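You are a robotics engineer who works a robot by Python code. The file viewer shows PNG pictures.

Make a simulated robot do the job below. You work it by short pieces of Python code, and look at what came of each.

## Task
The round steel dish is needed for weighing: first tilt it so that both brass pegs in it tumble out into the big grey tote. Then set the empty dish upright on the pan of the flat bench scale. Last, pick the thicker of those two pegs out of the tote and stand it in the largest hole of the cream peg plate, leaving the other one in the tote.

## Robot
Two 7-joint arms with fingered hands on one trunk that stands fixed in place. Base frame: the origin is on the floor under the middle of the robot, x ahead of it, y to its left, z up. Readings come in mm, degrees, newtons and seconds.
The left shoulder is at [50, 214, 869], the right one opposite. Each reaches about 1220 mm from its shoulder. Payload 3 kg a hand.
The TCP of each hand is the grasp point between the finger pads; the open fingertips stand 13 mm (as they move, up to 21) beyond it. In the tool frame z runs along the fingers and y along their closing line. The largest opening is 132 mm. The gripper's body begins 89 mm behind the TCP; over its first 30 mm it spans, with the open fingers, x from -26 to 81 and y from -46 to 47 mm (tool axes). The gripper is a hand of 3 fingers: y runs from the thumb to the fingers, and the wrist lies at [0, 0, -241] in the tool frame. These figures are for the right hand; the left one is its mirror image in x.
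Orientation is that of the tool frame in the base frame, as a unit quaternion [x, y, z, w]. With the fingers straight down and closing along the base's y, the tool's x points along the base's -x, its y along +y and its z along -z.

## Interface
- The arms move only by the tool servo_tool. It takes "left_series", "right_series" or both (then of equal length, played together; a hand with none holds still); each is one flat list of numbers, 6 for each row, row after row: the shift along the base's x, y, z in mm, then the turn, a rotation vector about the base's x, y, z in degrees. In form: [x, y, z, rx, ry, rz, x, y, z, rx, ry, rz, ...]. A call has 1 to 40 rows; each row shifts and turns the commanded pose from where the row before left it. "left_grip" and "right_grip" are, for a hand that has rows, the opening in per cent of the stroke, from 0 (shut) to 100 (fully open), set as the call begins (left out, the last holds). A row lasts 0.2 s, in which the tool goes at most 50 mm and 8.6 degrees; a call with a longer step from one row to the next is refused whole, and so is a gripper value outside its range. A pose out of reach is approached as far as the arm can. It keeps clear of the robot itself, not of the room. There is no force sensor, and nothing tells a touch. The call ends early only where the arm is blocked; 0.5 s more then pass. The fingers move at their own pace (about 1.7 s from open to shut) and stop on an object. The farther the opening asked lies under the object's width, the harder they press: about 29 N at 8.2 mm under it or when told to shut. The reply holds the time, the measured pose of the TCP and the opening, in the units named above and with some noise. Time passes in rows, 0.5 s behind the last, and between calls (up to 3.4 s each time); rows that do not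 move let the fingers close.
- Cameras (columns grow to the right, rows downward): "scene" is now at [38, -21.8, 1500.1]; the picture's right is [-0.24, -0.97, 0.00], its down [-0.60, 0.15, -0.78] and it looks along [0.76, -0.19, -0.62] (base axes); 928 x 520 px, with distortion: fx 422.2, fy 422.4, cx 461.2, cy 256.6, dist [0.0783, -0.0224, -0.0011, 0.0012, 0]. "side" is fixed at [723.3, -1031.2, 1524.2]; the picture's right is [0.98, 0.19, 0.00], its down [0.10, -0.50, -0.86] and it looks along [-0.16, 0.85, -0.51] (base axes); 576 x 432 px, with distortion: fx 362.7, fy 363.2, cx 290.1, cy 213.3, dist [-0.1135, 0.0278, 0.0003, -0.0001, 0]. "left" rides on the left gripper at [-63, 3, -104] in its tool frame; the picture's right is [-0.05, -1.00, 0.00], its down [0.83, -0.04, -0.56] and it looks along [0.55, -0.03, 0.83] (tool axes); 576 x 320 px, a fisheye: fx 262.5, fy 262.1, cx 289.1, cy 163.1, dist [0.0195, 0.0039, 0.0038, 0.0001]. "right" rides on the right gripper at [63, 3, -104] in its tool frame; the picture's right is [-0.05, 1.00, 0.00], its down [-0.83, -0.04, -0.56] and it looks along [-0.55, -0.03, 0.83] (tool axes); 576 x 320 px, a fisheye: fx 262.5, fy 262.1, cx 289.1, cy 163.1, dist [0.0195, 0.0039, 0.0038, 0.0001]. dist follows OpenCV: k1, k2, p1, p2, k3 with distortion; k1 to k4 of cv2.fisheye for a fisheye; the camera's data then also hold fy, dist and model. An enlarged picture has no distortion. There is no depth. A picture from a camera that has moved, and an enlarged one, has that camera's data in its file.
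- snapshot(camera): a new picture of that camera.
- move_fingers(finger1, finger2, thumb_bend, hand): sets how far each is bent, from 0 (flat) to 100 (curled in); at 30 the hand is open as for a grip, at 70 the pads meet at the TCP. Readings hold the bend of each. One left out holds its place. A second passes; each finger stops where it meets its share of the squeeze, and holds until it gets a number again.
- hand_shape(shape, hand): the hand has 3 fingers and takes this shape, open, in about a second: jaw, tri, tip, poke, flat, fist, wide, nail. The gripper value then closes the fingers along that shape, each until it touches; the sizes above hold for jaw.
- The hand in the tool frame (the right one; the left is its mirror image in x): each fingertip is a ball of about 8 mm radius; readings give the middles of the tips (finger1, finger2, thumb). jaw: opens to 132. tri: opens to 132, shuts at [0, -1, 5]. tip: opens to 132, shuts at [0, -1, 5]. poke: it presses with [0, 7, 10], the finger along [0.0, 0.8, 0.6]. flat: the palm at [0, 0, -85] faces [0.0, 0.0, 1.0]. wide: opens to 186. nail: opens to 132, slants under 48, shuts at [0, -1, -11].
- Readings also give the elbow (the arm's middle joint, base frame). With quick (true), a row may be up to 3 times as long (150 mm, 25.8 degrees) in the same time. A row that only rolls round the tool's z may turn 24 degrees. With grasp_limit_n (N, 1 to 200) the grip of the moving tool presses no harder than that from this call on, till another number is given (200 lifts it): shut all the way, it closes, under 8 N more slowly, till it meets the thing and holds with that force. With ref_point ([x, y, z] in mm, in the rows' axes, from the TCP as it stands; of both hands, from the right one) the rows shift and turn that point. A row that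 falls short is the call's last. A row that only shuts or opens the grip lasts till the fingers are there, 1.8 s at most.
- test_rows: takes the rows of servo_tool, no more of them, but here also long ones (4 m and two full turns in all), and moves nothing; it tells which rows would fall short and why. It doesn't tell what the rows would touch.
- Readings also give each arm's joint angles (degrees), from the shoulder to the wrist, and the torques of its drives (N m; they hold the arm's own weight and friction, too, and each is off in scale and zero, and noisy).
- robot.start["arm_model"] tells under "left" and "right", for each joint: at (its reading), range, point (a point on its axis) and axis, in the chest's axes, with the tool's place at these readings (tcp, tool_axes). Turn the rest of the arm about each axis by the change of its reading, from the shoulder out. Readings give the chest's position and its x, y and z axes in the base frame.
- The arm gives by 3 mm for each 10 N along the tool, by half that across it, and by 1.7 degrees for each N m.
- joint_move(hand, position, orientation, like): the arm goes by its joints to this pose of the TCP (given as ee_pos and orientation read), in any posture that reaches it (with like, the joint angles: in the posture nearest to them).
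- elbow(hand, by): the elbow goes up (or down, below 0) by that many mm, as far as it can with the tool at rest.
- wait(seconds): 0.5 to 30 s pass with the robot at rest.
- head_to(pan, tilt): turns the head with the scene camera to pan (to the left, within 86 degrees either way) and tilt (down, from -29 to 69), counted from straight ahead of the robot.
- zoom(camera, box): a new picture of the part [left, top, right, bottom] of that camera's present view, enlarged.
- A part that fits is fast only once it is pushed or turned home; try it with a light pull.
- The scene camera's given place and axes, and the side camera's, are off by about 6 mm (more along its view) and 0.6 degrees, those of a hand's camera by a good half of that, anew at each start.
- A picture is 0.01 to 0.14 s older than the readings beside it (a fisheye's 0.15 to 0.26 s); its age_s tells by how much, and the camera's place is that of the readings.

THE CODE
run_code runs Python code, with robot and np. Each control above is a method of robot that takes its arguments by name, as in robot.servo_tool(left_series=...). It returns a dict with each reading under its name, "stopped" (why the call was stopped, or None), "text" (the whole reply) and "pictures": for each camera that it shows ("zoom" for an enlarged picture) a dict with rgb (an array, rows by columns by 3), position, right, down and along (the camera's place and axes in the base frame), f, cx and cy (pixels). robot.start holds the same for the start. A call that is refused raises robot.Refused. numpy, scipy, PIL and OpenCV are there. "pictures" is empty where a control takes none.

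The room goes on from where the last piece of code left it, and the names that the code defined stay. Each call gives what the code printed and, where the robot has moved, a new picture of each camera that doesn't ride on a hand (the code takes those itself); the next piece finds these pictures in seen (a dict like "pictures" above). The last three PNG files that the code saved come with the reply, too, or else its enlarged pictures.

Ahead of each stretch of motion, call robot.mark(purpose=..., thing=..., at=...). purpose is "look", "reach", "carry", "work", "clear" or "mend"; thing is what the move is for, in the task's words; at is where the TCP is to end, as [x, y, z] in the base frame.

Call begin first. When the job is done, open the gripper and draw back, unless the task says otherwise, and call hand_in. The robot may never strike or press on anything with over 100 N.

Request:
begin()

```text
The code runs in /workdir/runs/start0.
t: 0.0
left_ee_pos: [558.8, 213.2, 1158.8]
left_orientation: [0.0, 1.0, 0.0, 0.001]
left_width: 131.8
left_shape: jaw
left_bend: [30.0, 30.0, 30.0]
left_fingertips: [[-12.6, 73.6, 5.2], [11.7, 73.4, 5.4], [-0.2, -74.7, 4.1]]
left_joint angles: [-1.8, 5.9, 1.1, 15.4, -2.1, 33.6, 90.8]
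left_joint torques: [-0.29, -15.63, -0.31, -4.15, -0.12, -0.21, -0.01]
left_elbow: [309.8, 214.8, 1464.9]
right_ee_pos: [351.1, -401.2, 1268.0]
right_orientation: [0.211, 0.978, -0.001, 0.001]
right_width: 132.0
right_shape: jaw
right_bend: [30.0, 30.0, 30.0]
right_fingertips: [[11.9, 74.0, 5.0], [-12.6, 73.8, 5.3], [0.6, -75.4, 4.2]]
right_joint angles: [18.3, -0.7, 5.6, 16.1, -12.7, 39.1, -89.4]
right_joint torques: [-0.16, -7.68, -1.83, -3.25, 0.06, 0.02, 0.01]
right_elbow: [126.8, -300.3, 1519.5]
chest position: [-0.2, -0.2, 954.2]
chest axes: [[1.0, 0.0, 0.0], [0.0, 1.0, 0.0], [0.0, 0.0, 1.0]]
head pan, tilt: [-13.9, 38.4]
at 0 s; pictures: scene, side
```

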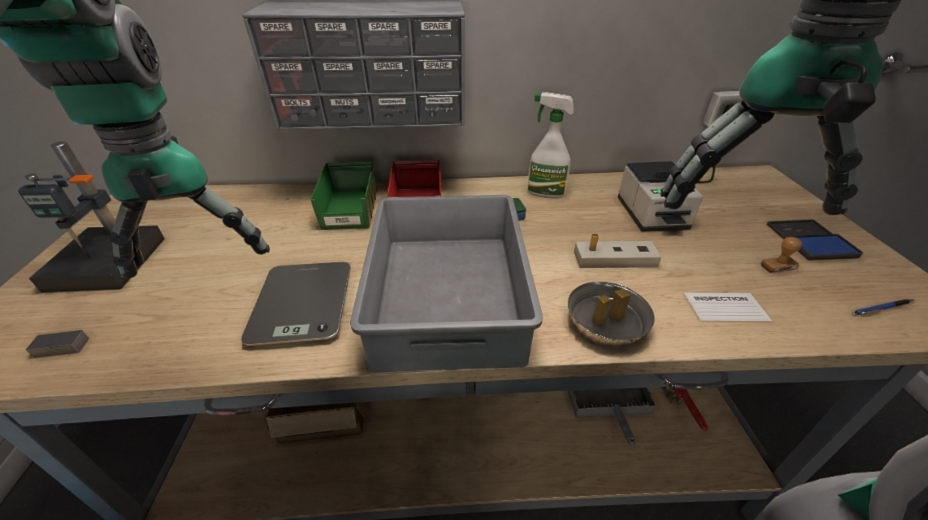

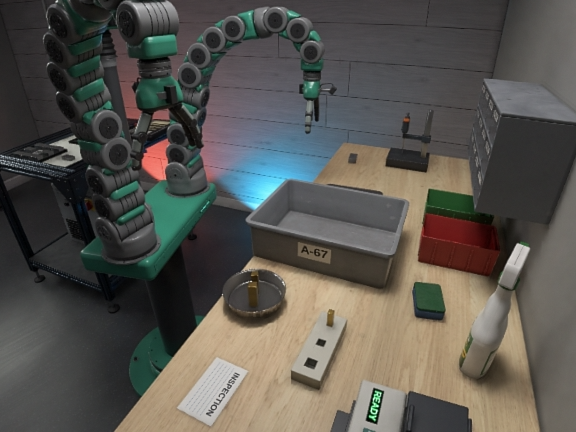

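```python
import json
print(robot.start.keys())
print(json.dumps(robot.start["arm_model"],default=str)[:4000])
for k,v in robot.start["pictures"].items():
    print(k,{a:(b if a!='rgb' else b.shape) for a,b in v.items()})
z1=robot.zoom(camera="scene",box=[550,220,690,360])
z2=robot.zoom(camera="side",box=[210,255,360,400])
for z in (z1,z2):
    print(z['text'])
    print({a:(b if a!='rgb' else b.shape) for a,b in z['pictures']['zoom'].items()})
```

```text
dict_keys(['stopped', 'text', 't', 'left_ee_pos', 'left_orientation', 'left_width', 'left_shape', 'left_bend', 'left_fingertips', 'left_joint angles', 'left_joint torques', 'left_elbow', 'right_ee_pos', 'right_orientation', 'right_width', 'right_shape', 'right_bend', 'right_fingertips', 'right_joint angles', 'right_joint torques', 'right_elbow', 'chest position', 'chest axes', 'head pan, tilt', 'pictures', 'arm_model'])
{"left": {"at": [-1.8, 5.9, 1.07, 15.4, -2.08, 33.57, 90.76], "range": [[-141.0, 141.0], [-24.0, 37.0], [-36.0, 36.0], [-17.0, 37.0], [-164.0, 164.0], [-39.0, 39.0], [-172.0, 172.0]], "point": [[50.0, 213.8, -85.0], [73.3, 213.0, 149.5], [119.4, 213.0, 293.8], [308.7, 217.0, 512.8], [383.2, 216.1, 526.8], [559.1, 213.7, 446.3], [559.1, 213.7, 386.3]], "axis": [[0.0, 0.0, 1.0], [0.094, 2.9985, 0.0], [-1.9043, 0.0597, 0.6082], [0.0797, 3.9967, -0.1429], [-0.9826, 0.013, -0.1852], [0.0396, 2.9997, 0.0], [0.0004, 0.0, 1.0]], "slides": [false, false, false, false, false, false, false], "tcp": [559.0, 213.7, 205.0], "tool_axes": [[-1.0, 0.0, 0.0004], [0.0, 1.0, 0.0], [-0.0004, 0.0, -1.0]]}, "right": {"at": [18.27, -0.72, 5.64, 16.05, -12.72, 39.13, -89.38], "range": [[-141.0, 141.0], [-24.0, 37.0], [-36.0, 36.0], [-17.0, 37.0], [-164.0, 164.0], [-39.0, 39.0], [-172.0, 172.0]], "point": [[50.0, -213.7, -85.0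], [47.3, -212.8, 151.5], [39.5, -218.1, 302.5], [125.7, -300.8, 565.0], [187.2, -327.9, 599.9], [352.1, -400.5, 555.9], [352.1, -400.5, 495.9]], "axis": [[0.0, 0.0, -1.0], [0.9405, 2.8488, 0.0], [1.8978, -0.6266, 0.0759], [1.2016, 3.7343, 0.7816], [0.8123, -0.3578, 0.4605], [1.2093, 2.7455, -0.0002], [0.0003, -0.0002, -1.0]], "slides": [false, false, false, false, false, false, false], "tcp": [352.1, -400.5, 314.6], "tool_axes": [[-0.9107, 0.413, -0.0003], [0.413, 0.9107, -0.0001], [0.0003, -0.0002, -1.0]]}}
scene {'position': array([  38. ,  -21.8, 1500.1]), 'right': array([-0.24  , -0.9708,  0.    ]), 'down': array([-0.6026,  0.149 , -0.784 ]), 'along': array([ 0.7611, -0.1881, -0.6208]), 'f': 422.2, 'cx': 461.2, 'cy': 256.6, 'fy': 422.4, 'dist': array([ 0.0783, -0.0224, -0.0011,  0.0012,  0.    ]), 'model': 'radial', 'age_s': 0.035, 'rgb': (520, 928, 3)}
right {'position': array([ 296.9, -372.9, 1371.6]), 'right': array([ 0.4598,  0.888 , -0.0022]), 'down': array([ 0.7392, -0.3814,  0.5551]), 'along': array([ 0.4921, -0.257 , -0.8318]), 'f': 262.5, 'cx': 289.1, 'cy': 163.1, 'fy': 262.1, 'dist': array([0.0195, 0.0039, 0.0038, 0.0001]), 'model': 'fisheye', 'age_s': 0.187, 'rgb': (320, 576, 3)}
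left {'position': array([ 623. ,  217.7, 1263. ]), 'right': array([ 5.350e-02, -9.985e-01, -2.000e-04]), 'down': array([-0.8296, -0.0445,  0.5566]), 'along': array([-0.5559, -0.0295, -0.8308]), 'f': 262.5, 'cx': 289.1, 'cy': 163.1, 'fy': 262.1, 'dist': array([0.0195, 0.0039, 0.0038, 0.0001]), 'model': 'fisheye', 'age_s': 0.243, 'rgb': (320, 576, 3)}
side {'position': array([  723.3, -1031.2,  1524.2]), 'right': array([0.9816, 0.1908, 0.    ]), 'down': array([ 0.0969, -0.4986, -0.8614]), 'along': array([-0.1644,  0.8456, -0.508 ]), 'f': 362.7, 'cx': 290.1, 'cy': 213.3, 'fy': 363.2, 'dist': array([-1.135e-01,  2.780e-02,  3.000e-04, -1.000e-04,  0.000e+00]), 'model': 'radial', 'age_s': 0.068, 'rgb': (432, 576, 3)}
3.73 times; it has an f, cx and cy of its own
{'position': array([  38. ,  -21.8, 1500.1]), 'right': array([-0.24  , -0.9708,  0.    ]), 'down': array([-0.6026,  0.149 , -0.784 ]), 'along': array([ 0.7611, -0.1881, -0.6208]), 'f': 1575.3, 'cx': -117.9, 'cy': 135.7, 'age_s': 0.035, 'rgb': (518, 928, 3)}
2.88 times; it has an f, cx and cy of its own
{'position': array([  723.3, -1031.2,  1524.2]), 'right': array([0.9816, 0.1908, 0.    ]), 'down': array([ 0.0969, -0.4986, -0.8614]), 'along': array([-0.1644,  0.8456, -0.508 ]), 'f': 1043.2, 'cx': 303.2, 'cy': -120.2, 'age_s': 0.068, 'rgb': (435, 576, 3)}
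at 0 s; pictures: 002_zoom.png, 003_zoom.png
```

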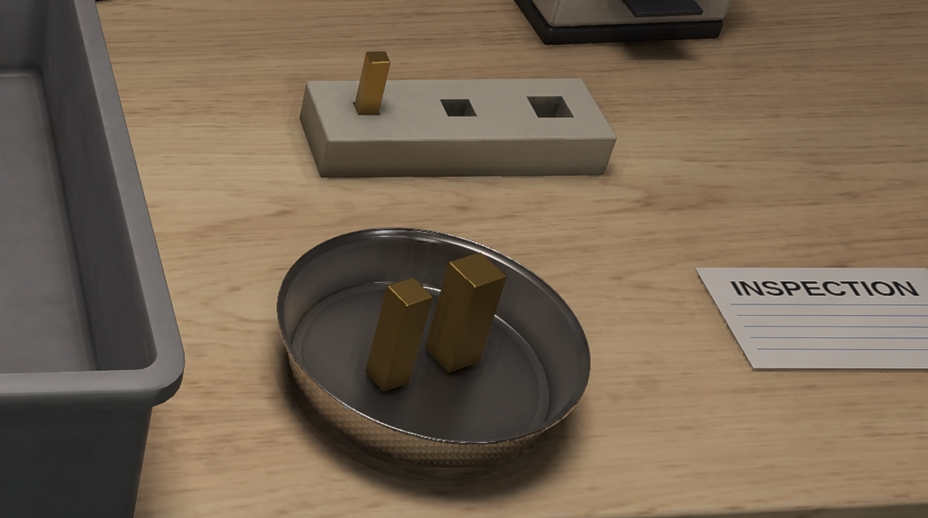

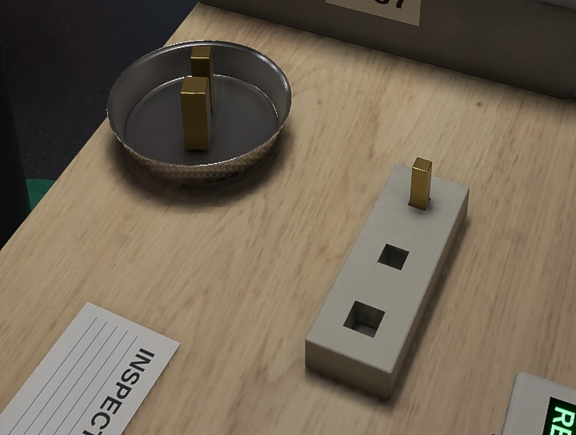

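```python
import cv2
from PIL import Image
from scipy.spatial.transform import Rotation as Rot
def ray(p,u,v):
    f=p['f']; fy=p.get('fy',f)
    if 'dist' in p and p.get('model')=='fisheye':
        K=np.array([[f,0,p['cx']],[0,fy,p['cy']],[0,0,1.]])
        x,y=cv2.fisheye.undistortPoints(np.array([[[u,v]]],float),K,np.array(p['dist'],float)).ravel()
    elif 'dist' in p:
        K=np.array([[f,0,p['cx']],[0,fy,p['cy']],[0,0,1.]])
        x,y=cv2.undistortPoints(np.array([[[u,v]]],float),K,np.array(p['dist'],float)).ravel()
    else:
        x=(u-p['cx'])/f;y=(v-p['cy'])/fy
    d=x*np.array(p['right'])+y*np.array(p['down'])+np.array(p['along'])
    return np.array(p['position'],float),d/np.linalg.norm(d)
def onz(p,u,v,z):
    o,d=ray(p,u,v); return o+d*(z-o[2])/d[2]
def tri(*obs):
    A=np.zeros((3,3));b=np.zeros(3);rs=[]
    for p,u,v in obs:
        o,d=ray(p,u,v);M=np.eye(3)-np.outer(d,d);A+=M;b+=M@o;rs.append((o,M))
    X=np.linalg.solve(A,b)
    return X,[round(float(np.linalg.norm(M@(X-o))),1) for o,M in rs]
def proj(p,X):
    X=np.atleast_2d(np.array(X,float))-np.array(p['position'])
    c=np.stack([X@np.array(p['right']),X@np.array(p['down']),X@np.array(p['along'])],1)
    f=p['f']; fy=p.get('fy',f);K=np.array([[f,0,p['cx']],[0,fy,p['cy']],[0,0,1.]])
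    if p.get('model')=='fisheye':
        return cv2.fisheye.projectPoints(c[None],np.zeros(3),np.zeros(3),K,np.array(p['dist'],float))[0].reshape(-1,2)
    return cv2.projectPoints(c,np.zeros(3),np.zeros(3),K,np.array(p.get('dist',np.zeros(5)),float))[0].reshape(-1,2)
def save(p,name,s=1):
    im=Image.fromarray(np.asarray(p['rgb'] if isinstance(p,dict) else p).astype(np.uint8))
    if s!=1: im=im.resize((int(im.width*s),int(im.height*s)),Image.LANCZOS)
    im.save(name)
def Z(cam,box):
    return robot.zoom(camera=cam,box=box)['pictures']['zoom']
np.set_printoptions(precision=1,suppress=True)
A1=z1['pictures']['zoom'];B1=z2['pictures']['zoom']
S0=robot.start['pictures']
save(S0['right'],'r.png',2);save(S0['left'],'l.png',2)
for n,a,b in [('plate top near right',(616,138),(305,340)),('plate top far right',(582,79),(393,366)),('plate bottom nr',(607,173),(306,366)),('plate top far left',(306,81),(469,188)),('big hole',(550,106),(364,319)),('mid hole',(458,107),(393,257)),('small peg top',(377,57),(422,162)),('thick top',(476,269),(194,85)),('thin top',(408,292),(201,52)),('card corner',(696,268),(180,343)),('card corner2',(753,368),(88,303))]:
    print(n,tri((A1,*a),(B1,*b)))
```

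```text
plate top near right (array([ 640. , -611.9,  926. ]), [3.2, 3.2])
plate top far right (array([ 696.3, -623.2,  928.8]), [5.5, 5.5])
plate bottom nr (array([ 639.9, -613.1,  900. ]), [4.4, 4.4])
plate top far left (array([ 737. , -461.7,  925.1]), [3.1, 3.1])
big hole (array([ 675.4, -590.4,  927.5]), [3.2, 3.2])
mid hole (array([ 688.3, -536.9,  927. ]), [3.1, 3.1])
small peg top (array([ 700.9, -481.9,  965.1]), [3.4, 3.4])
thick top (array([ 518.6, -438.5,  970.2]), [2.7, 2.7])
thin top (array([ 512.8, -398.6,  969.6]), [2.9, 2.9])
card corner (array([ 554.1, -612. ,  900.1]), [3.8, 3.8])
card corner2 (array([ 481.5, -593.4,  899.3]), [3.8, 3.8])
at 0 s; pictures: r.png, l.png
```

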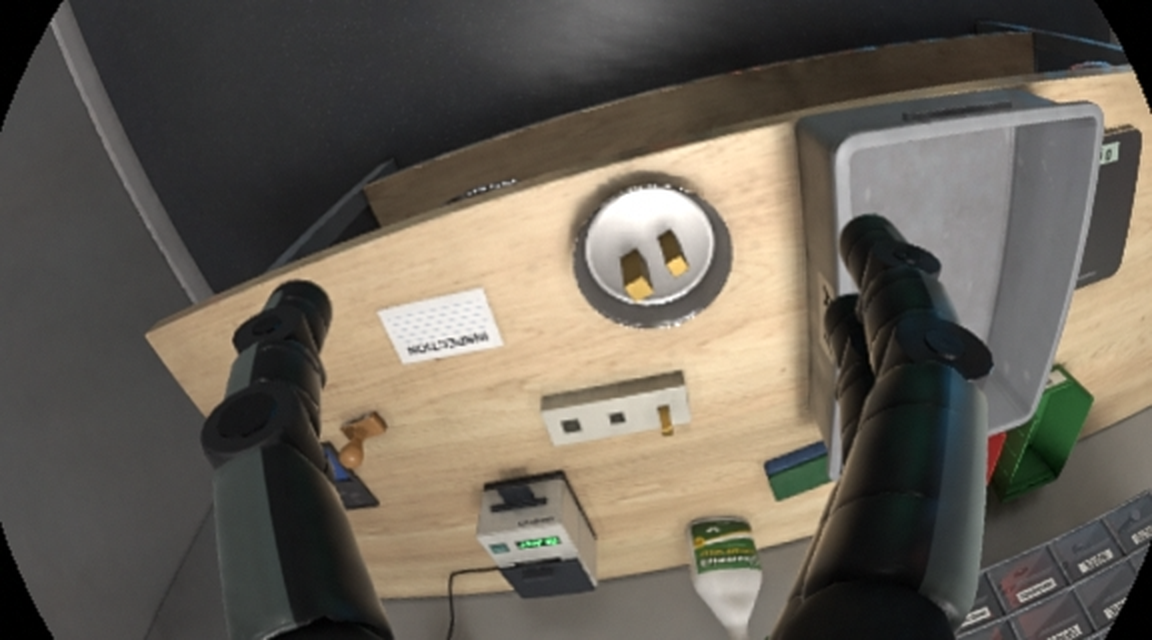

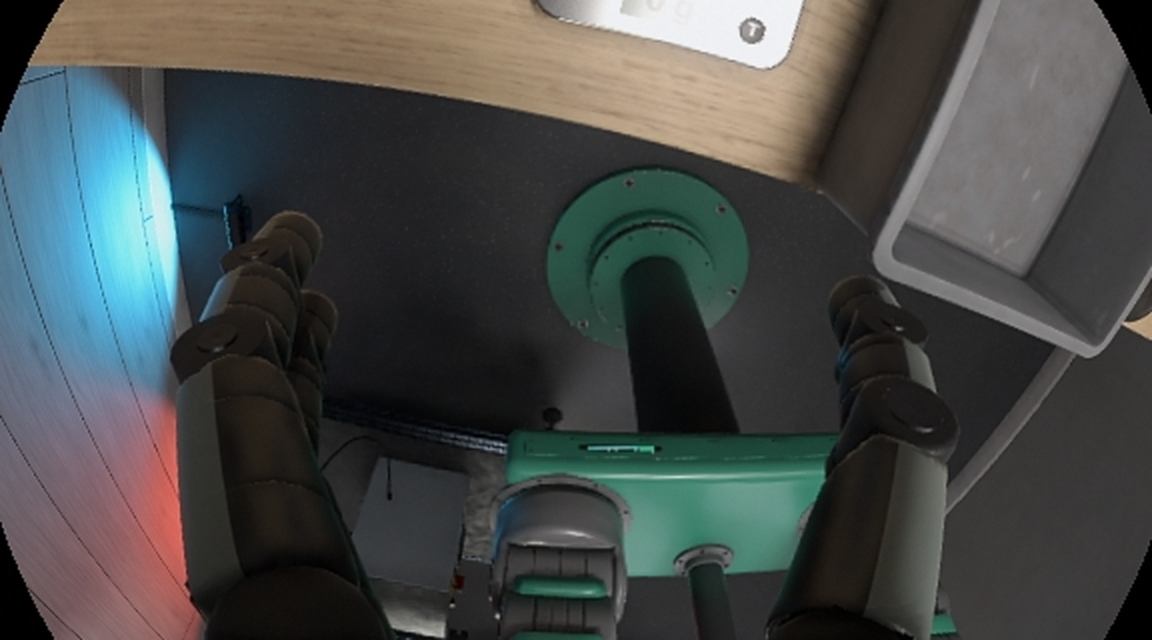

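```python
A2=Z('scene',[560,275,665,355]);B2=Z('side',[215,260,295,325]);C2=Z('right',[275,80,380,170])
for p in (A2,B2,C2): print(p['rgb'].shape,p['f'],p['cx'],p['cy'],p['right'],p['along'])
```

```text
(518, 928, 3) 2756.4 -509.1 -118.8 [-0.2 -1.   0. ] [ 0.8 -0.2 -0.6]
(435, 576, 3) 2373.9 521.3 -306.0 [1.  0.2 0. ] [-0.2  0.8 -0.5]
(576, 576, 3) 1346.0 74.6 498.8 [ 0.5  0.9 -0. ] [ 0.5 -0.3 -0.8]
at 0 s; pictures: 004_zoom.png, 005_zoom.png, 006_zoom.png
```

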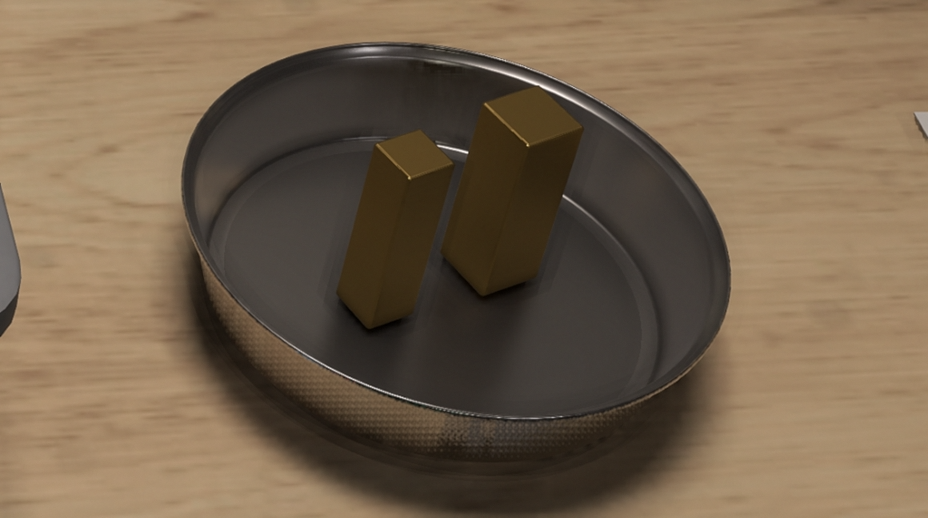

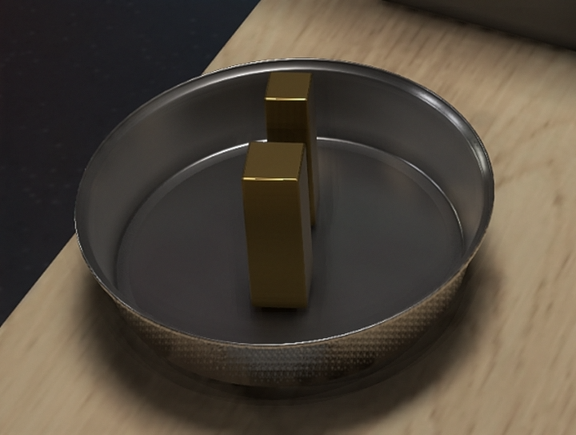

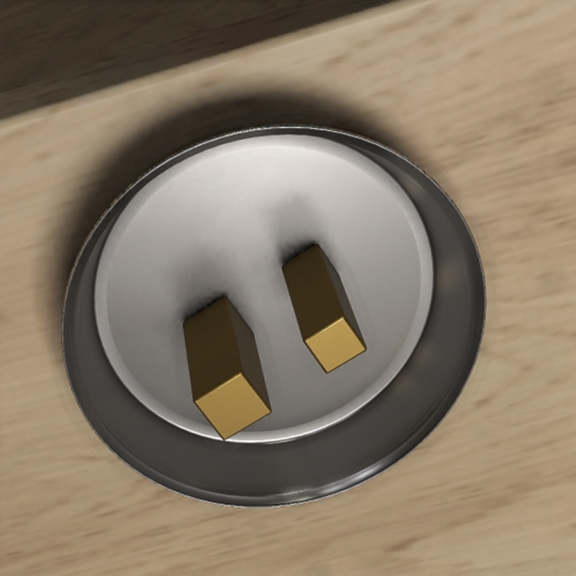

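```python
from scipy.optimize import least_squares
rimA=[(182,190),(200,122),(260,69),(380,42),(480,52),(600,101),(690,180),(731,280),(715,340),(650,394),(530,418),(400,397),(290,345),(210,266)]
rimB=[(75,215),(100,145),(180,83),(300,58),(400,75),(470,130),(494,195),(470,262),(390,322),(260,346),(160,330),(95,278)]
rimC=[(62,330),(80,245),(150,168),(280,125),(380,147),(455,210),(486,295),(465,385),(390,465),(270,506),(170,485),(90,420)]
def circ(P):
    P=np.array(P);r=least_squares(lambda x:np.hypot(P[:,0]-x[0],P[:,1]-x[1])-x[2],[*P[:,:2].mean(0),70]);return r.x,np.std(r.fun).round(2)
for z in (925,930,935,940,945):
    print(z,[circ([onz(p,u,v,z) for u,v in r]) for p,r in ((A2,rimA),(B2,rimB),(C2,rimC))])
# peg top corners
for n,pa,pb,pc in [('thick a',(527,146),(244,180),(241,373)),('thick b',(583,127),(299,179),(193,400)),('thick c',(539,86),(305,143),(224,440)),('thick d',(484,104),(251,141),(271,412)),('thin a',(409,179),(266,99),(343,317)),('thin b',(453,164),(307,99),(305,340)),('thin c',(419,130),(311,72),(328,373)),('thin d',(375,145),(270,72),(367,350))]:
    print(n,tri((A2,*pa),(B2,*pb),(C2,*pc)))
A3=Z('scene',[335,180,560,385]);B3=Z('side',[235,165,425,300]);A4=Z('scene',[230,250,365,360])
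```

```text
925 [(array([ 523.3, -430. ,   76.5]), np.float64(0.38)), (array([ 513. , -403.1,   76.6]), np.float64(0.64)), (array([ 528.6, -412.3,   77.2]), np.float64(0.74))]
930 [(array([ 519.1, -426.4,   75.9]), np.float64(0.38)), (array([ 514.8, -408.4,   76. ]), np.float64(0.64)), (array([ 526. , -411.9,   76.3]), np.float64(0.73))]
935 [(array([ 514.9, -422.9,   75.2]), np.float64(0.37)), (array([ 516.5, -413.6,   75.3]), np.float64(0.63)), (array([ 523.4, -411.4,   75.5]), np.float64(0.72))]
940 [(array([ 510.6, -419.3,   74.5]), np.float64(0.37)), (array([ 518.3, -418.9,   74.7]), np.float64(0.63)), (array([ 520.8, -411. ,   74.6]), np.float64(0.71))]
945 [(array([ 506.4, -415.8,   73.9]), np.float64(0.37)), (array([ 520. , -424.1,   74. ]), np.float64(0.62)), (array([ 518.2, -410.6,   73.8]), np.float64(0.7))]
thick a (array([ 512.5, -432.4,  962.8]), [5.0, 5.8, 9.9])
thick b (array([ 521. , -446.5,  966.1]), [12.3, 11.6, 3.7])
thick c (array([ 527.9, -439.2,  978.6]), [8.9, 5.6, 3.3])
thick d (array([ 518.8, -425. ,  976.4]), [1.3, 10.2, 11.1])
thin a (array([ 507.8, -393. ,  964.9]), [5.1, 4.7, 9.1])
thin b (array([ 514.9, -404. ,  966.9]), [11.1, 8.6, 4.1])
thin c (array([ 520.3, -399.1,  977. ]), [8.1, 4.0, 4.1])
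thin d (array([ 513. , -387.9,  975.3]), [2.0, 8.5, 10.4])
at 0 s; pictures: 007_zoom.png, 008_zoom.png, 009_zoom.png
```

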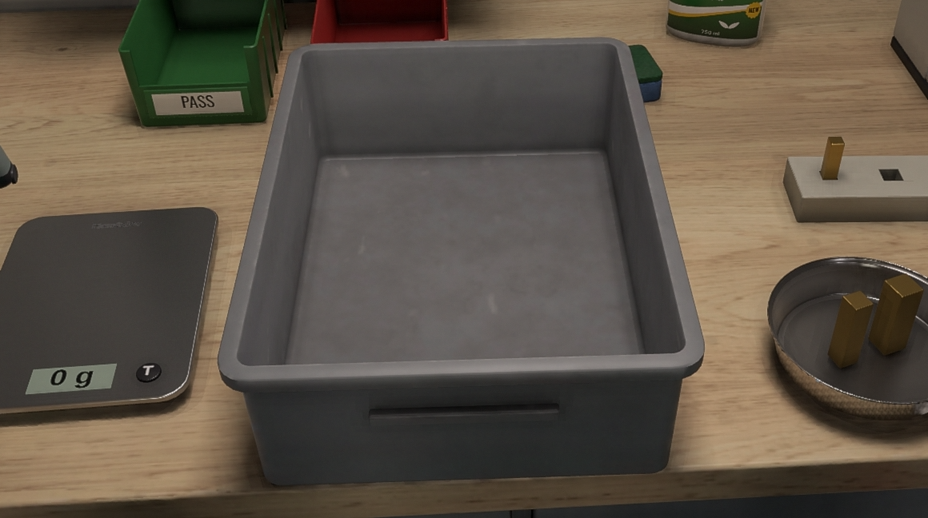

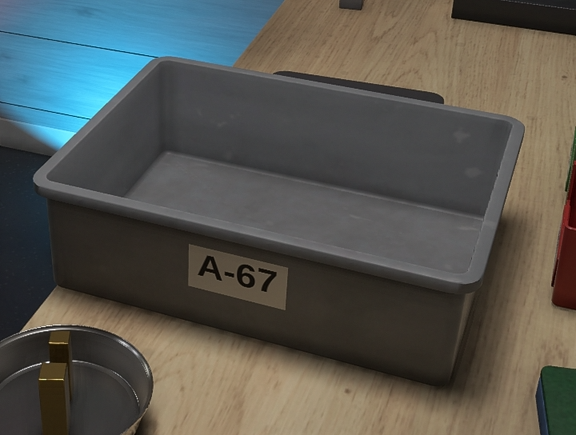

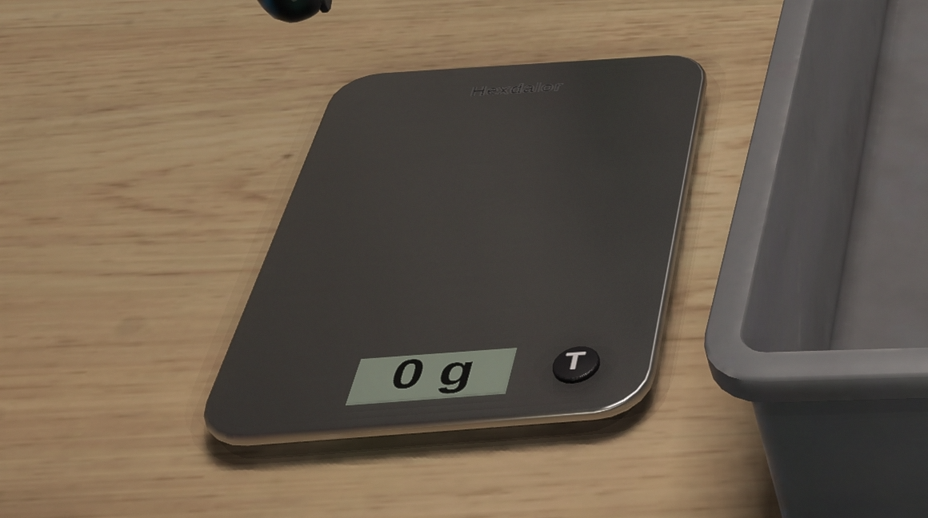

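```python
for n,a,b in [('tote inner NL',(238,366),(163,62)),('tote inner NR',(686,353),(46,179)),('tote inner FR',(615,43),(470,273)),('tote inner FL',(302,51),(512,124)),('floor FL',(321,157),(484,217)),('bottom NR',(668,470),(56,285))]:
    print(n,tri((A3,*a),(B3,*b)))
print('floorFR',onz(A3,606,150,904),'floor NL',onz(B3,165,151,904))
for z in (910,915,920):
  print(z,[onz(A4,*q,z) for q in [(345,76),(708,53),(648,410),(194,440),(576,364),(362,359),(517,348)]])
print([onz(B3,*q,915) for q in [(277,70),(445,94)]])
L2=Z('left',[250,0,430,70])
C3=Z('right',[390,30,576,260])
A5=Z('scene',[570,225,670,280])
```

```text
tote inner NL (array([ 513.8,   25.9, 1011.1]), [1.8, 1.8])
tote inner NR (array([ 457.4, -241.9, 1014.1]), [3.7, 3.7])
tote inner FR (array([ 823.8, -320. , 1016.1]), [5.0, 5.0])
tote inner FL (array([ 879.3,  -49.8, 1011.6]), [2.0, 2.0])
floor FL (array([867.9, -53.9, 902.9]), [2.3, 2.3])
bottom NR (array([ 459.8, -242.7,  896. ]), [4.4, 4.4])
floorFR [ 809.4 -316.9  904. ] floor NL [518.7  18.6 904. ]
910 [array([827. , 203.4, 910. ]), array([804. ,  40.1, 910. ]), array([588. ,  71.6, 910. ]), array([614., 238., 910.]), array([618.8,  98.5, 910. ]), array([641.7, 180.2, 910. ]), array([633.1, 121.2, 910. ])]
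915 [array([820.3, 201.5, 915. ]), array([797.5,  39.6, 915. ]), array([583.4,  70.8, 915. ]), array([609.1, 235.8, 915. ]), array([613.9,  97.5, 915. ]), array([636.6, 178.5, 915. ]), array([628.1, 120. , 915. ])]
920 [array([813.6, 199.6, 920. ]), array([791. ,  39.1, 920. ]), array([578.7,  70. , 920. ]), array([604.3, 233.6, 920. ]), array([609. ,  96.5, 920. ]), array([631.5, 176.8, 920. ]), array([623. , 118.8, 920. ])]
[array([624.5, 232.1, 915. ]), array([835.4, 203.9, 915. ])]
at 0 s; pictures: 010_zoom.png, 011_zoom.png, 012_zoom.png
```

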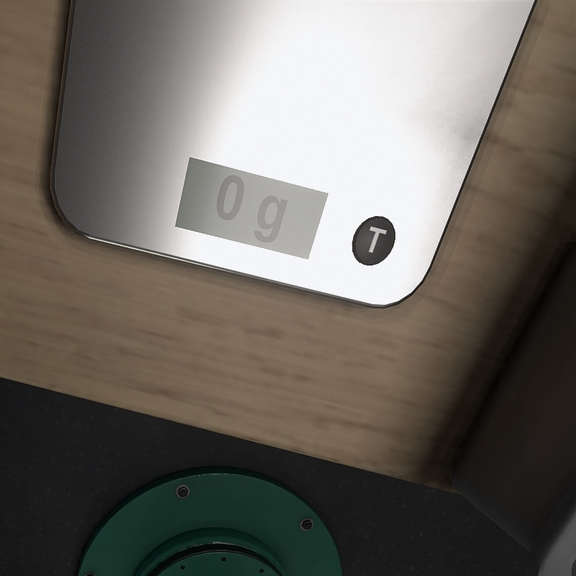

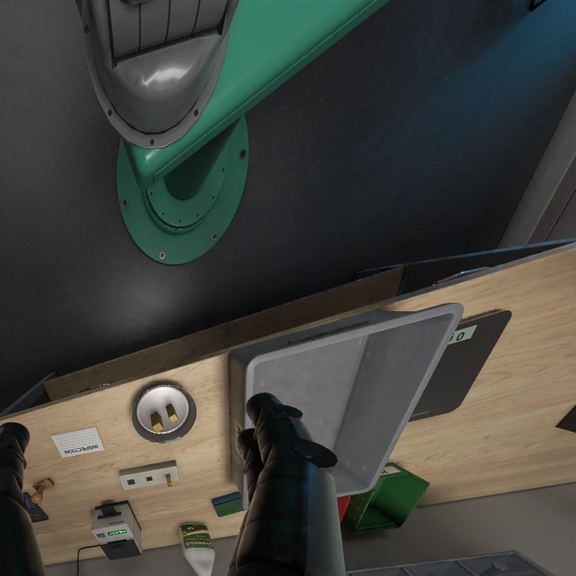

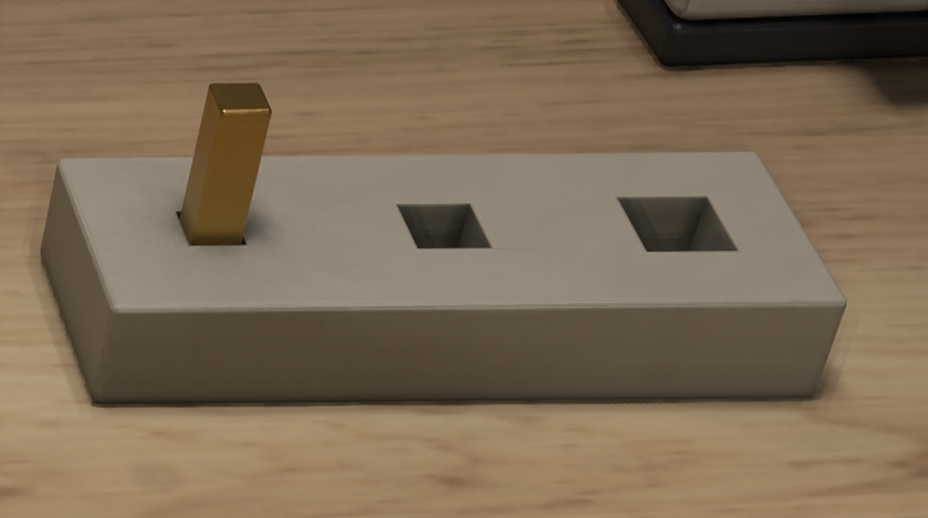

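```python
B5=Z('side',[280,300,360,392]);C5=Z('right',[262,175,352,232])
for n,a,b in [('T',(576,363),(374,240)),('disp FL',(362,359),(190,158)),('disp FR',(517,348),(328,194)),('disp NR',(506,394),(309,259)),('disp NL',(346,406),(175,226))]:
    print(n,tri((A4,*a),(L2,*b)))
```

```text
T (array([625.8, 100.8, 902.8]), [1.0, 1.0])
disp FL (array([650.9, 185.4, 900. ]), [2.0, 2.0])
disp FR (array([641.4, 124.5, 900.9]), [1.3, 1.3])
disp NR (array([617.1, 127.8, 901.3]), [1.2, 1.2])
disp NL (array([626.5, 189.2, 900.2]), [2.1, 2.1])
at 0 s; pictures: 013_zoom.png, 014_zoom.png
```

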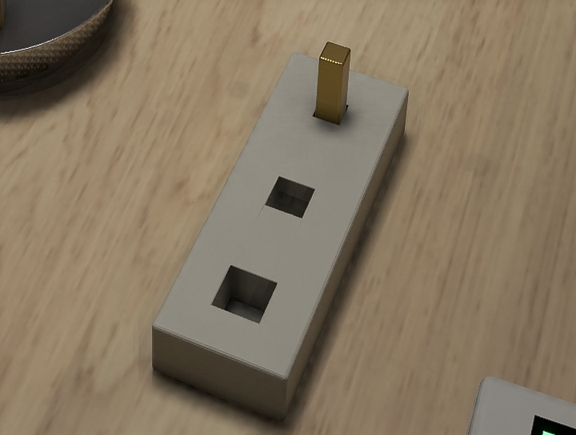

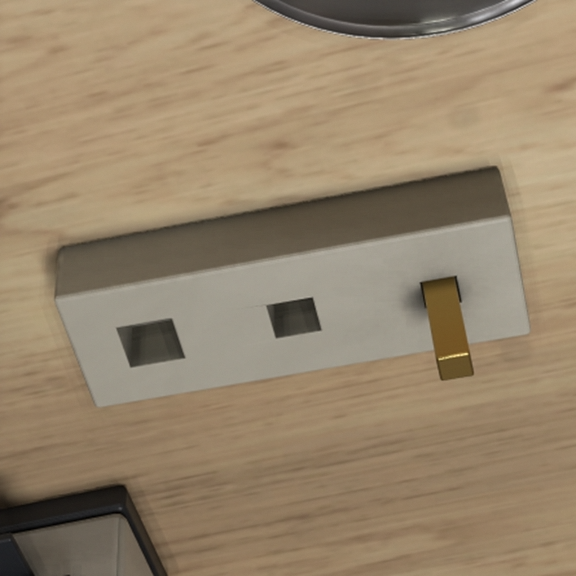

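```python
def tips(r,h):
    R=Rot.from_quat(r[h+'_orientation']);return np.array(r[h+'_ee_pos'])+R.apply(np.array(r[h+'_fingertips']))
from PIL import ImageDraw
def overlay(p,pts,name,s=1,lines=None,r=3):
    im=Image.fromarray(np.asarray(p['rgb']).astype(np.uint8))
    if s!=1: im=im.resize((int(im.width*s),int(im.height*s)),Image.LANCZOS)
    d=ImageDraw.Draw(im)
    if pts is not None and len(pts):
        for u,v in (proj(p,pts)+0.5)*s-0.5: d.ellipse([u-r,v-r,u+r,v+r],outline=(255,0,0))
    for L in (lines or []):
        d.line([tuple(q) for q in (proj(p,L)+0.5)*s-0.5],fill=(0,255,0))
    im.save(name)
st=robot.start
A6=Z('scene',[640,140,870,240]);A7=Z('scene',[100,200,290,300]);
overlay(A6,tips(st,'right'),'a6.png');overlay(A7,tips(st,'left'),'a7.png')
B6=Z('side',[110,80,340,180]);overlay(B6,np.vstack([tips(st,'left'),tips(st,'right')]),'b6.png',2)
```

```text
at 0 s; pictures: a6.png, a7.png, b6.png
```

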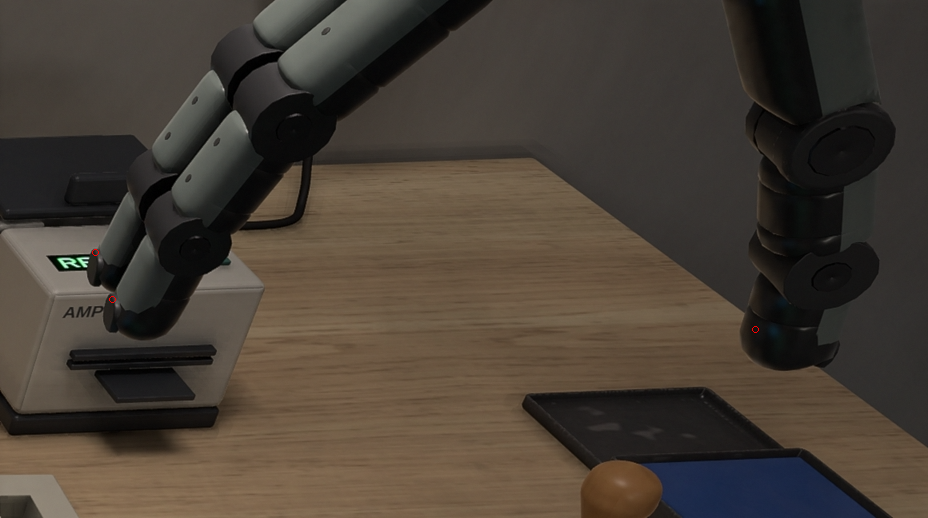

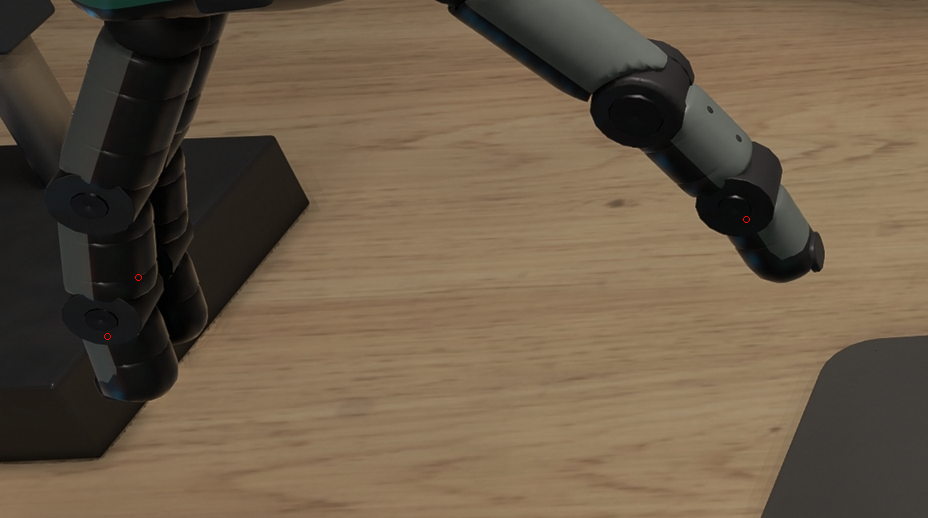

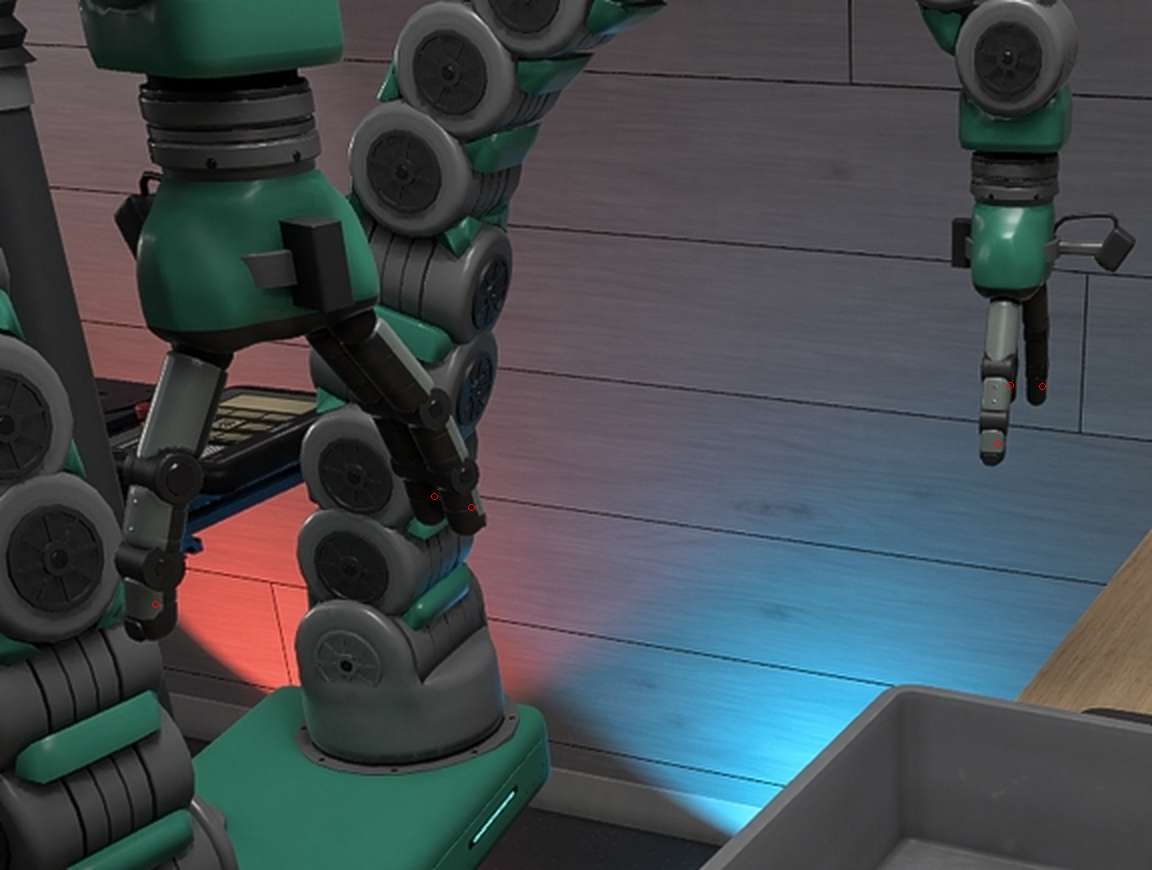

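```python
# camera corrections: 6 params (t in cam axes, rotvec in cam axes)
def corr(p,c):
    M=np.stack([p['right'],p['down'],p['along']],1)
    U,_,Vt=np.linalg.svd(M);M=U@Vt
    M2=M@Rot.from_rotvec(np.radians(c[3:])).as_matrix()
    q=dict(p);q['position']=np.array(p['position'])+M@c[:3];q['right'],q['down'],q['along']=M2.T
    return q
R0=S0['right'];L0=S0['left']
OBS=[] # (camname,pic,u,v,ptname,sigma)
def add(name,*obs):
    for cam,p,u,v,*s in obs: OBS.append((cam,p,u,v,name,s[0] if s else 1.5))
def three(n,a=None,b=None,c=None,PA=None,PB=None,PC=None):
    if a: add(n,('scene',PA,*a))
    if b: add(n,('side',PB,*b))
    if c: add(n,('right',PC,*c))
for n,a,b,c in [('pNR',(846,302),(153,325),(56,296)),('pFR',(756,152),(288,378),(98,407)),('pFL',(60,158),(409,90),(530,333)),('pNL',(114,309),(293,53),(511,214)),('pbNR',(815,397),(153,367),(59,248)),('pbNL',(93,404),None,(497,167)),
  ('hNR',(738,251),(212,305),(116,327)),('hFR',(708,197),(261,323),(130,367)),('hFL',(617,197),(277,282),(185,358)),('hNL',(647,251),(230,265),(173,319)),
  ('mNR',(492,248),(265,206),(266,305)),('mFR',(471,204),(304,218),(275,338)),('mFL',(397,204),(315,187),(322,330)),('mNL',(417,248),(279,176),(313,297))]:
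    three(n,a,b,c,A5,B5,C5)
for n,a,b,c in [('Ta',(527,146),(244,180),(193,400)),('Tb',(583,127),(299,179),(224,440)),('Tc',(539,86),(305,143),(271,412)),('Td',(484,104),(251,141),(241,373)),('ta',(409,179),(266,99),(305,340)),('tb',(453,164),(307,99),(328,373)),('tc',(419,130),(311,72),(367,350)),('td',(375,145),(270,72),(343,317)),('Tbot_a',(483,296),(252,306),(183,321)),('Tbot_d',(442,255),None,(226,294)),('tbot_a',(369,329),None,(282,265)),('tbot_d',(337,291),None,(316,243))]:
    three(n,a,b,c,A2,B2,C2)
for n,a,b in [('T',(576,363),(374,240)),('dFL',(362,359),(190,158)),('dFR',(517,348),(328,194)),('dNR',(506,394),(309,259)),('dNL',(346,406),(175,226))]:
    add(n,('scene',A4,*a),('left',L2,*b))
for n,a,b in [('toteNL',(240,364),(163,62)),('toteNR',(684,351),(47,179)),('toteFR',(614,44),(468,272)),('toteFL',(303,52),(511,124)),('floorFL',(321,157),(484,217))]:
    add(n,('scene',A3,*a,3),('side',B3,*b,3))
add('card1',('scene',A1,696,268),('side',B1,180,343));add('card2',('scene',A1,753,368),('side',B1,88,303))
KN={}
tr=tips(st,'right');tl=tips(st,'left')
for i in range(3): KN['r%d'%i]=tr[i];KN['l%d'%i]=tl[i]
add('r0',('scene',A6,143,311,4),('side',B6,214,255,1.5),('right',R0,434,121.5,1.5))
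add('r1',('scene',A6,108,266,6),('side',B6,233,258.5,1.5),('right',R0,426,161,2.5))
add('r2',('scene',A6,777,336,4),('side',B6,75,312.5,1.5),('right',R0,150.5,154.5,1.5))
add('l0',('scene',A7,172,312,5),('side',B6,518,197.5,1.5),('left',L0,143,121.5,1.5))
add('l1',('scene',A7,140,370,4),('left',L0,154,159,2.5))
add('l2',('scene',A7,782,252,4),('side',B6,496,226.5,1.5),('left',L0,430.5,152.5,1.5))
CAMS=['scene','side','right','left']
def BA(extra=None,verbose=True):
    names=sorted({o[4] for o in OBS}-set(KN))
    X0=[tri(*[(o[1],o[2],o[3]) for o in OBS if o[4]==n])[0] for n in names]
    def unpack(x):
        C={c:x[6*i:6*i+6] for i,c in enumerate(CAMS)};P=dict(KN)
        P.update({n:x[24+3*i:27+3*i] for i,n in enumerate(names)});return C,P
    def res(x):
        C,P=unpack(x);r=[];cache={}
        for cam,p,u,v,n,s in OBS:
            if id(p) not in cache: cache[id(p)]=corr(p,C[cam])
            r+=list((proj(cache[id(p)],P[n])[0]-[u,v])/s)
        for c in CAMS:
            k=1 if c in('scene','side') else .55
            r+=list(C[c]/(k*np.array([4,4,7,.4,.4,.4])))
        if extra: r+=extra(P)
        return np.array(r)
    sol=least_squares(res,np.r_[np.zeros(24),np.ravel(X0)],loss='soft_l1',f_scale=2,x_scale='jac')
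    C,P=unpack(sol.x)
    if verbose:
        for c in CAMS: print(c,[round(float(a),2) for a in C[c]])
        for i,o in enumerate(OBS):
            e=sol.fun[2*i:2*i+2]
            if np.abs(e).max()>2: print('resid',o[0],o[4],e*o[5])
    return C,P
def extra(P):
    r=[]
    for g in (['pNR','pFR','pFL','pNL','hNR','hFR','hFL','hNL','mNR','mFR','mFL','mNL'],['Ta','Tb','Tc','Td','ta','tb','tc','td'],['dFL','dFR','dNR','dNL'],['toteNL','toteNR','toteFR','toteFL'],['card1','card2','pbNR','pbNL']):
        z=np.array([P[n][2] for n in g]);r+=list((z-z.mean())/.7)
    return r
CC,PP=BA(extra)
for n in PP: print(n,PP[n])
```

```text
scene [2.87, -1.88, -1.43, 0.36, -0.7, 0.36]
side [-4.18, -3.02, 4.58, 0.24, 0.37, 0.18]
right [0.92, -1.36, -2.51, 0.07, -0.13, 0.87]
left [0.51, 0.74, 0.86, -0.02, -0.0, 0.13]
resid right pNR [-1.   4.1]
resid right pNL [-3.4 -1.2]
resid right pbNL [-1.4 -4. ]
resid scene Ta [33.5 -7.6]
resid right Ta [ 5.6 -9.8]
resid scene Tb [-52.2 -42. ]
resid right Tb [-3.7 -2.4]
resid scene Tc [-55.4   4.7]
resid right Tc [-8.7  7.3]
resid scene Td [25.9 35.3]
resid side Td [ 6.  -1.1]
resid scene ta [20.5 -5.5]
resid right ta [  3.9 -11.7]
resid scene tb [-40.7 -35.9]
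resid right tb [-6.3 -3.1]
resid scene tc [-44.9   3. ]
resid right tc [-9.7  3.8]
resid scene td [15.2 25.9]
resid side td [ 7.7 -1.4]
resid scene Tbot_a [24.6 -1.1]
resid right Tbot_a [  6.6 -13.3]
resid right Tbot_d [35.7  3.5]
resid scene tbot_d [2.5 3.1]
resid right tbot_d [27.5  3.8]
resid scene r0 [-19.1   1.4]
resid scene l2 [-10.9  -4.6]
r0 [ 370.8 -328.9 1262.9]
l0 [ 571.4  286.8 1153.6]
r1 [ 393.  -339.2 1262.6]
l1 [ 547.1  286.6 1153.4]
r2 [ 319.5 -469.7 1263.9]
l2 [ 559.   138.5 1154.7]
T [623.9 105.6 918.3]
Ta [ 512.2 -437.4  971.8]
Tb [ 530.7 -438.2  975.3]
Tbot_a [ 511.6 -435.4  910.5]
Tbot_d [ 507.9 -407.5  936.5]
Tc [ 529.3 -422.1  978. ]
Td [ 511.9 -420.9  975.5]
card1 [ 555.4 -603.1  904.2]
card2 [ 483.  -584.5  904. ]
dFL [647.6 187.8 917.6]
dFR [638.8 128.7 917.4]
dNL [624.3 191.6 917.2]
dNR [615.4 131.9 917.2]
floorFL [871.4 -46.8 910. ]
hFL [ 689.  -573.6  931.8]
hFR [ 684.1 -594.5  931.5]
hNL [ 668.5 -568.7  931.9]
hNR [ 663.4 -589.3  931.5]
mFL [ 699.7 -521.9  932. ]
mFR [ 696.  -539.3  931.5]
mNL [ 683.2 -518.   931.7]
mNR [ 679.1 -535.1  931.5]
pFL [ 738.4 -454.4  930.9]
pFR [ 697.9 -616.4  930.9]
pNL [ 680.9 -440.2  931. ]
pNR [ 640.6 -602.4  931. ]
pbNL [ 680.4 -439.5  903.6]
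pbNR [ 640.4 -602.6  903.3]
ta [ 508.2 -395.3  972.1]
tb [ 522.7 -397.3  975.4]
tbot_a [ 518.9 -398.1  897.8]
tbot_d [ 505.6 -374.8  932.6]
tc [ 521.3 -384.5  977.8]
td [ 508.8 -383.2  975.4]
toteFL [ 880.8  -44.5 1019.8]
toteFR [ 824.6 -311.6 1020. ]
toteNL [ 516.2   28.8 1019.8]
toteNR [ 460.1 -236.4 1019.9]
at 0 s; pictures: none, as the robot has not moved
```

```python
OBS[:]=[o for o in OBS if o[4] not in ('Ta','Tb','Tc','Td','ta','tb','tc','td','Tbot_a','Tbot_d','tbot_a','tbot_d')]
for n,a,b,c in [('Ta',(583,127),(244,180),(193,400)),('Tb',(539,86),(299,179),(224,440)),('Tc',(484,104),(305,143),(271,412)),('Td',(527,146),(251,141),(241,373)),('ta',(453,164),(266,99),(305,340)),('tb',(419,130),(307,99),(328,373)),('tc',(375,145),(311,72),(367,350)),('td',(409,179),(270,72),(343,317)),('Tbot_a',(535,279),(252,306),(183,321)),('Tbot_d',(483,296),None,(226,294)),('tbot_a',(413,316),None,(282,265)),('tbot_d',(369,329),None,(316,243))]:
    three(n,a,b,c,A2,B2,C2)
CC,PP=BA(extra)
for n in PP: print(n,PP[n])
for z in (938,940,942,944,946):
    print(z,[circ([onz(corr(p,CC[c]),u,v,z) for u,v in r])[0] for c,p,r in (('scene',A2,rimA),('side',B2,rimB),('right',C2,rimC))])
d=lambda a,b:np.linalg.norm(PP[a]-PP[b]).round(1)
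print('thick',d('Ta','Tb'),d('Tb','Tc'),d('Tc','Td'),d('Td','Ta'),d('Ta','Tbot_a'),d('Td','Tbot_d'))
print('thin',d('ta','tb'),d('tb','tc'),d('tc','td'),d('td','ta'),d('ta','tbot_a'))
print('hole',d('hNR','hFR'),d('hFR','hFL'),d('hFL','hNL'),d('hNL','hNR'))
print('mid hole',d('mNR','mFR'),d('mFR','mFL'),d('mFL','mNL'),d('mNL','mNR'))
```

```text
scene [-4.76, -2.0, -0.25, 0.37, -0.26, 0.44]
side [0.81, -2.7, -0.6, 0.19, 0.05, 0.22]
right [0.03, -1.45, -3.3, 0.0, -0.29, 0.06]
left [0.56, 0.78, 0.78, 0.0, 0.02, 0.19]
resid scene r1 [12.8 -1. ]
resid scene r2 [8.5 1.9]
r0 [ 370.8 -328.9 1262.9]
l0 [ 571.4  286.8 1153.6]
r1 [ 393.  -339.2 1262.6]
l1 [ 547.1  286.6 1153.4]
r2 [ 319.5 -469.7 1263.9]
l2 [ 559.   138.5 1154.7]
T [624.  105.8 920.1]
Ta [ 512.9 -442.7  973.7]
Tb [ 531.4 -439.7  974.1]
Tbot_a [ 512.2 -442.3  914.3]
Tbot_d [ 508.6 -423.1  916. ]
Tc [ 528.6 -421.   973.9]
Td [ 510.  -423.7  974.1]
card1 [ 556.4 -605.1  902. ]
card2 [ 483.8 -586.2  901.7]
dFL [647.6 187.4 919.4]
dFR [638.8 128.7 919.2]
dNL [624.4 191.3 919.1]
dNR [615.6 132.  919. ]
floorFL [871.7 -47.8 909.5]
hFL [ 690.8 -575.6  930.1]
hFR [ 685.9 -596.7  929.9]
hNL [ 670.2 -570.7  930.1]
hNR [ 665.1 -591.5  929.8]
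mFL [ 701.2 -523.5  930.3]
mFR [ 697.6 -541.   929.8]
mNL [ 684.8 -519.6  930. ]
mNR [ 680.7 -536.8  929.7]
pFL [ 739.7 -455.4  929.3]
pFR [ 699.8 -618.8  929.4]
pNL [ 682.1 -441.   929.3]
pNR [ 642.3 -604.7  929.3]
pbNL [ 682.2 -440.9  901.3]
pbNR [ 642.1 -605.1  901.4]
ta [ 508.7 -400.4  973.8]
tb [ 523.3 -398.1  974. ]
tbot_a [ 507.6 -400.5  915. ]
tbot_d [ 505.8 -385.9  914.9]
tc [ 520.9 -383.4  974.1]
td [ 506.3 -386.   974. ]
toteFL [ 881.3  -45.1 1019.2]
toteFR [ 826.  -312.3 1019.4]
toteNL [ 516.9   30.5 1019.3]
toteNR [ 460.5 -234.6 1019.3]
938 [array([ 521.4, -415.1,   75.3]), array([ 516.1, -408.3,   75.7]), array([ 519.1, -412.2,   75.2])]
940 [array([ 519.7, -413.7,   75. ]), array([ 516.8, -410.4,   75.5]), array([ 518.1, -412. ,   74.9])]
942 [array([ 518. , -412.3,   74.7]), array([ 517.5, -412.5,   75.2]), array([ 517.1, -411.8,   74.5])]
944 [array([ 516.3, -410.9,   74.5]), array([ 518.2, -414.6,   75. ]), array([ 516. , -411.6,   74.2])]
946 [array([ 514.6, -409.4,   74.2]), array([ 518.9, -416.7,   74.7]), array([ 515. , -411.4,   73.8])]
thick 18.7 18.9 18.8 19.2 59.4 58.1
thin 14.8 14.9 14.8 14.6 58.9
hole 21.4 21.7 21.1 21.5
mid hole 17.4 17.9 16.9 17.7
at 0 s; pictures: none, as the robot has not moved
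```

```python
cA=lambda p:corr(p,CC['scene']);cB=lambda p:corr(p,CC['side']);cC=lambda p:corr(p,CC['right'])
flC=[(94,300),(120,205),(200,146),(290,136),(380,175),(434,275),(410,365),(340,425),(250,443),(160,415),(110,360)]
flCi=[(107,300),(135,210),(420,275),(400,350),(330,417),(170,408),(120,350)]
flB=[(122,225),(160,180),(230,148),(330,139),(410,165),(460,220)]
flA=[(212,230),(250,172),(330,140),(440,146),(570,198),(630,255),(660,330)]
botB=[(120,312),(150,350),(200,376),(270,388),(350,380),(410,350),(455,300)]
botA=[(206,290),(240,350),(320,410),(420,450),(500,460),(590,445)]
for z in (908,911,914,917,920):
    print(z,'in',[circ([onz(p,u,v,z) for u,v in r])[0] for p,r in ((cC(C2),flC),(cC(C2),flCi),(cB(B2),flB),(cA(A2),flA))],'out',[circ([onz(p,u,v,z) for u,v in r])[0] for p,r in ((cB(B2),botB),(cA(A2),botA))])
DC=np.array([517.5,-412.2])
th=np.linspace(0,2*np.pi,73)
ring=lambda r,z,c=DC:np.c_[c[0]+r*np.cos(th),c[1]+r*np.sin(th),z+0*th]
def bright(p,g=.55):
    q=dict(p);q['rgb']=(255*(p['rgb']/255.)**g).astype(np.uint8);return q
overlay(bright(cB(B2)),None,'b2.png',2,[ring(75,942),ring(68,914)])
overlay(bright(cA(A2)),None,'a2.png',1.3,[ring(75,942),ring(68,914)])
sc=[onz(cA(A4),*q,919.3) for q in [(345,76),(708,53),(648,410),(194,440)]];print(sc,np.mean(sc,0))
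B7=Z('side',[120,85,215,175]);save(bright(B7),'b7.png',1.5)
```

```text
908 in [array([ 520.7, -412.6,   64. ]), array([ 519.9, -412. ,   59.2]), array([ 515.6, -409.7,   65.8]), array([ 521.8, -415.2,   64. ])] out [array([ 517. , -408.6,   65.3]), array([ 525.2, -418.9,   68.7])]
911 in [array([ 519.3, -412.3,   63.6]), array([ 518.4, -411.7,   58.8]), array([ 516.6, -412.7,   65.5]), array([ 519.3, -413.2,   63.7])] out [array([ 518. , -411.6,   65. ]), array([ 522.8, -416.9,   68.3])]
914 in [array([ 517.8, -412.1,   63.2]), array([ 516.9, -411.5,   58.4]), array([ 517.6, -415.7,   65.2]), array([ 516.9, -411.2,   63.4])] out [array([ 519. , -414.6,   64.7]), array([ 520.3, -414.9,   68. ])]
917 in [array([ 516.4, -411.8,   62.8]), array([ 515.5, -411.2,   58. ]), array([ 518.7, -418.7,   64.8]), array([ 514.5, -409.1,   63. ])] out [array([ 520. , -417.6,   64.4]), array([ 517.9, -412.8,   67.6])]
920 in [array([ 514.9, -411.5,   62.4]), array([ 514. , -411. ,   57.7]), array([ 519.7, -421.8,   64.5]), array([ 512. , -407.1,   62.7])] out [array([ 521. , -420.6,   64.1]), array([ 515.4, -410.8,   67.3])]
[array([835.3, 211.2, 919.3]), array([810.3,  47.6, 919.3]), array([593.1,  79. , 919.3]), array([620.6, 245.4, 919.3])] [714.9 145.8 919.3]
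at 0 s; pictures: b2.png, a2.png, b7.png
```

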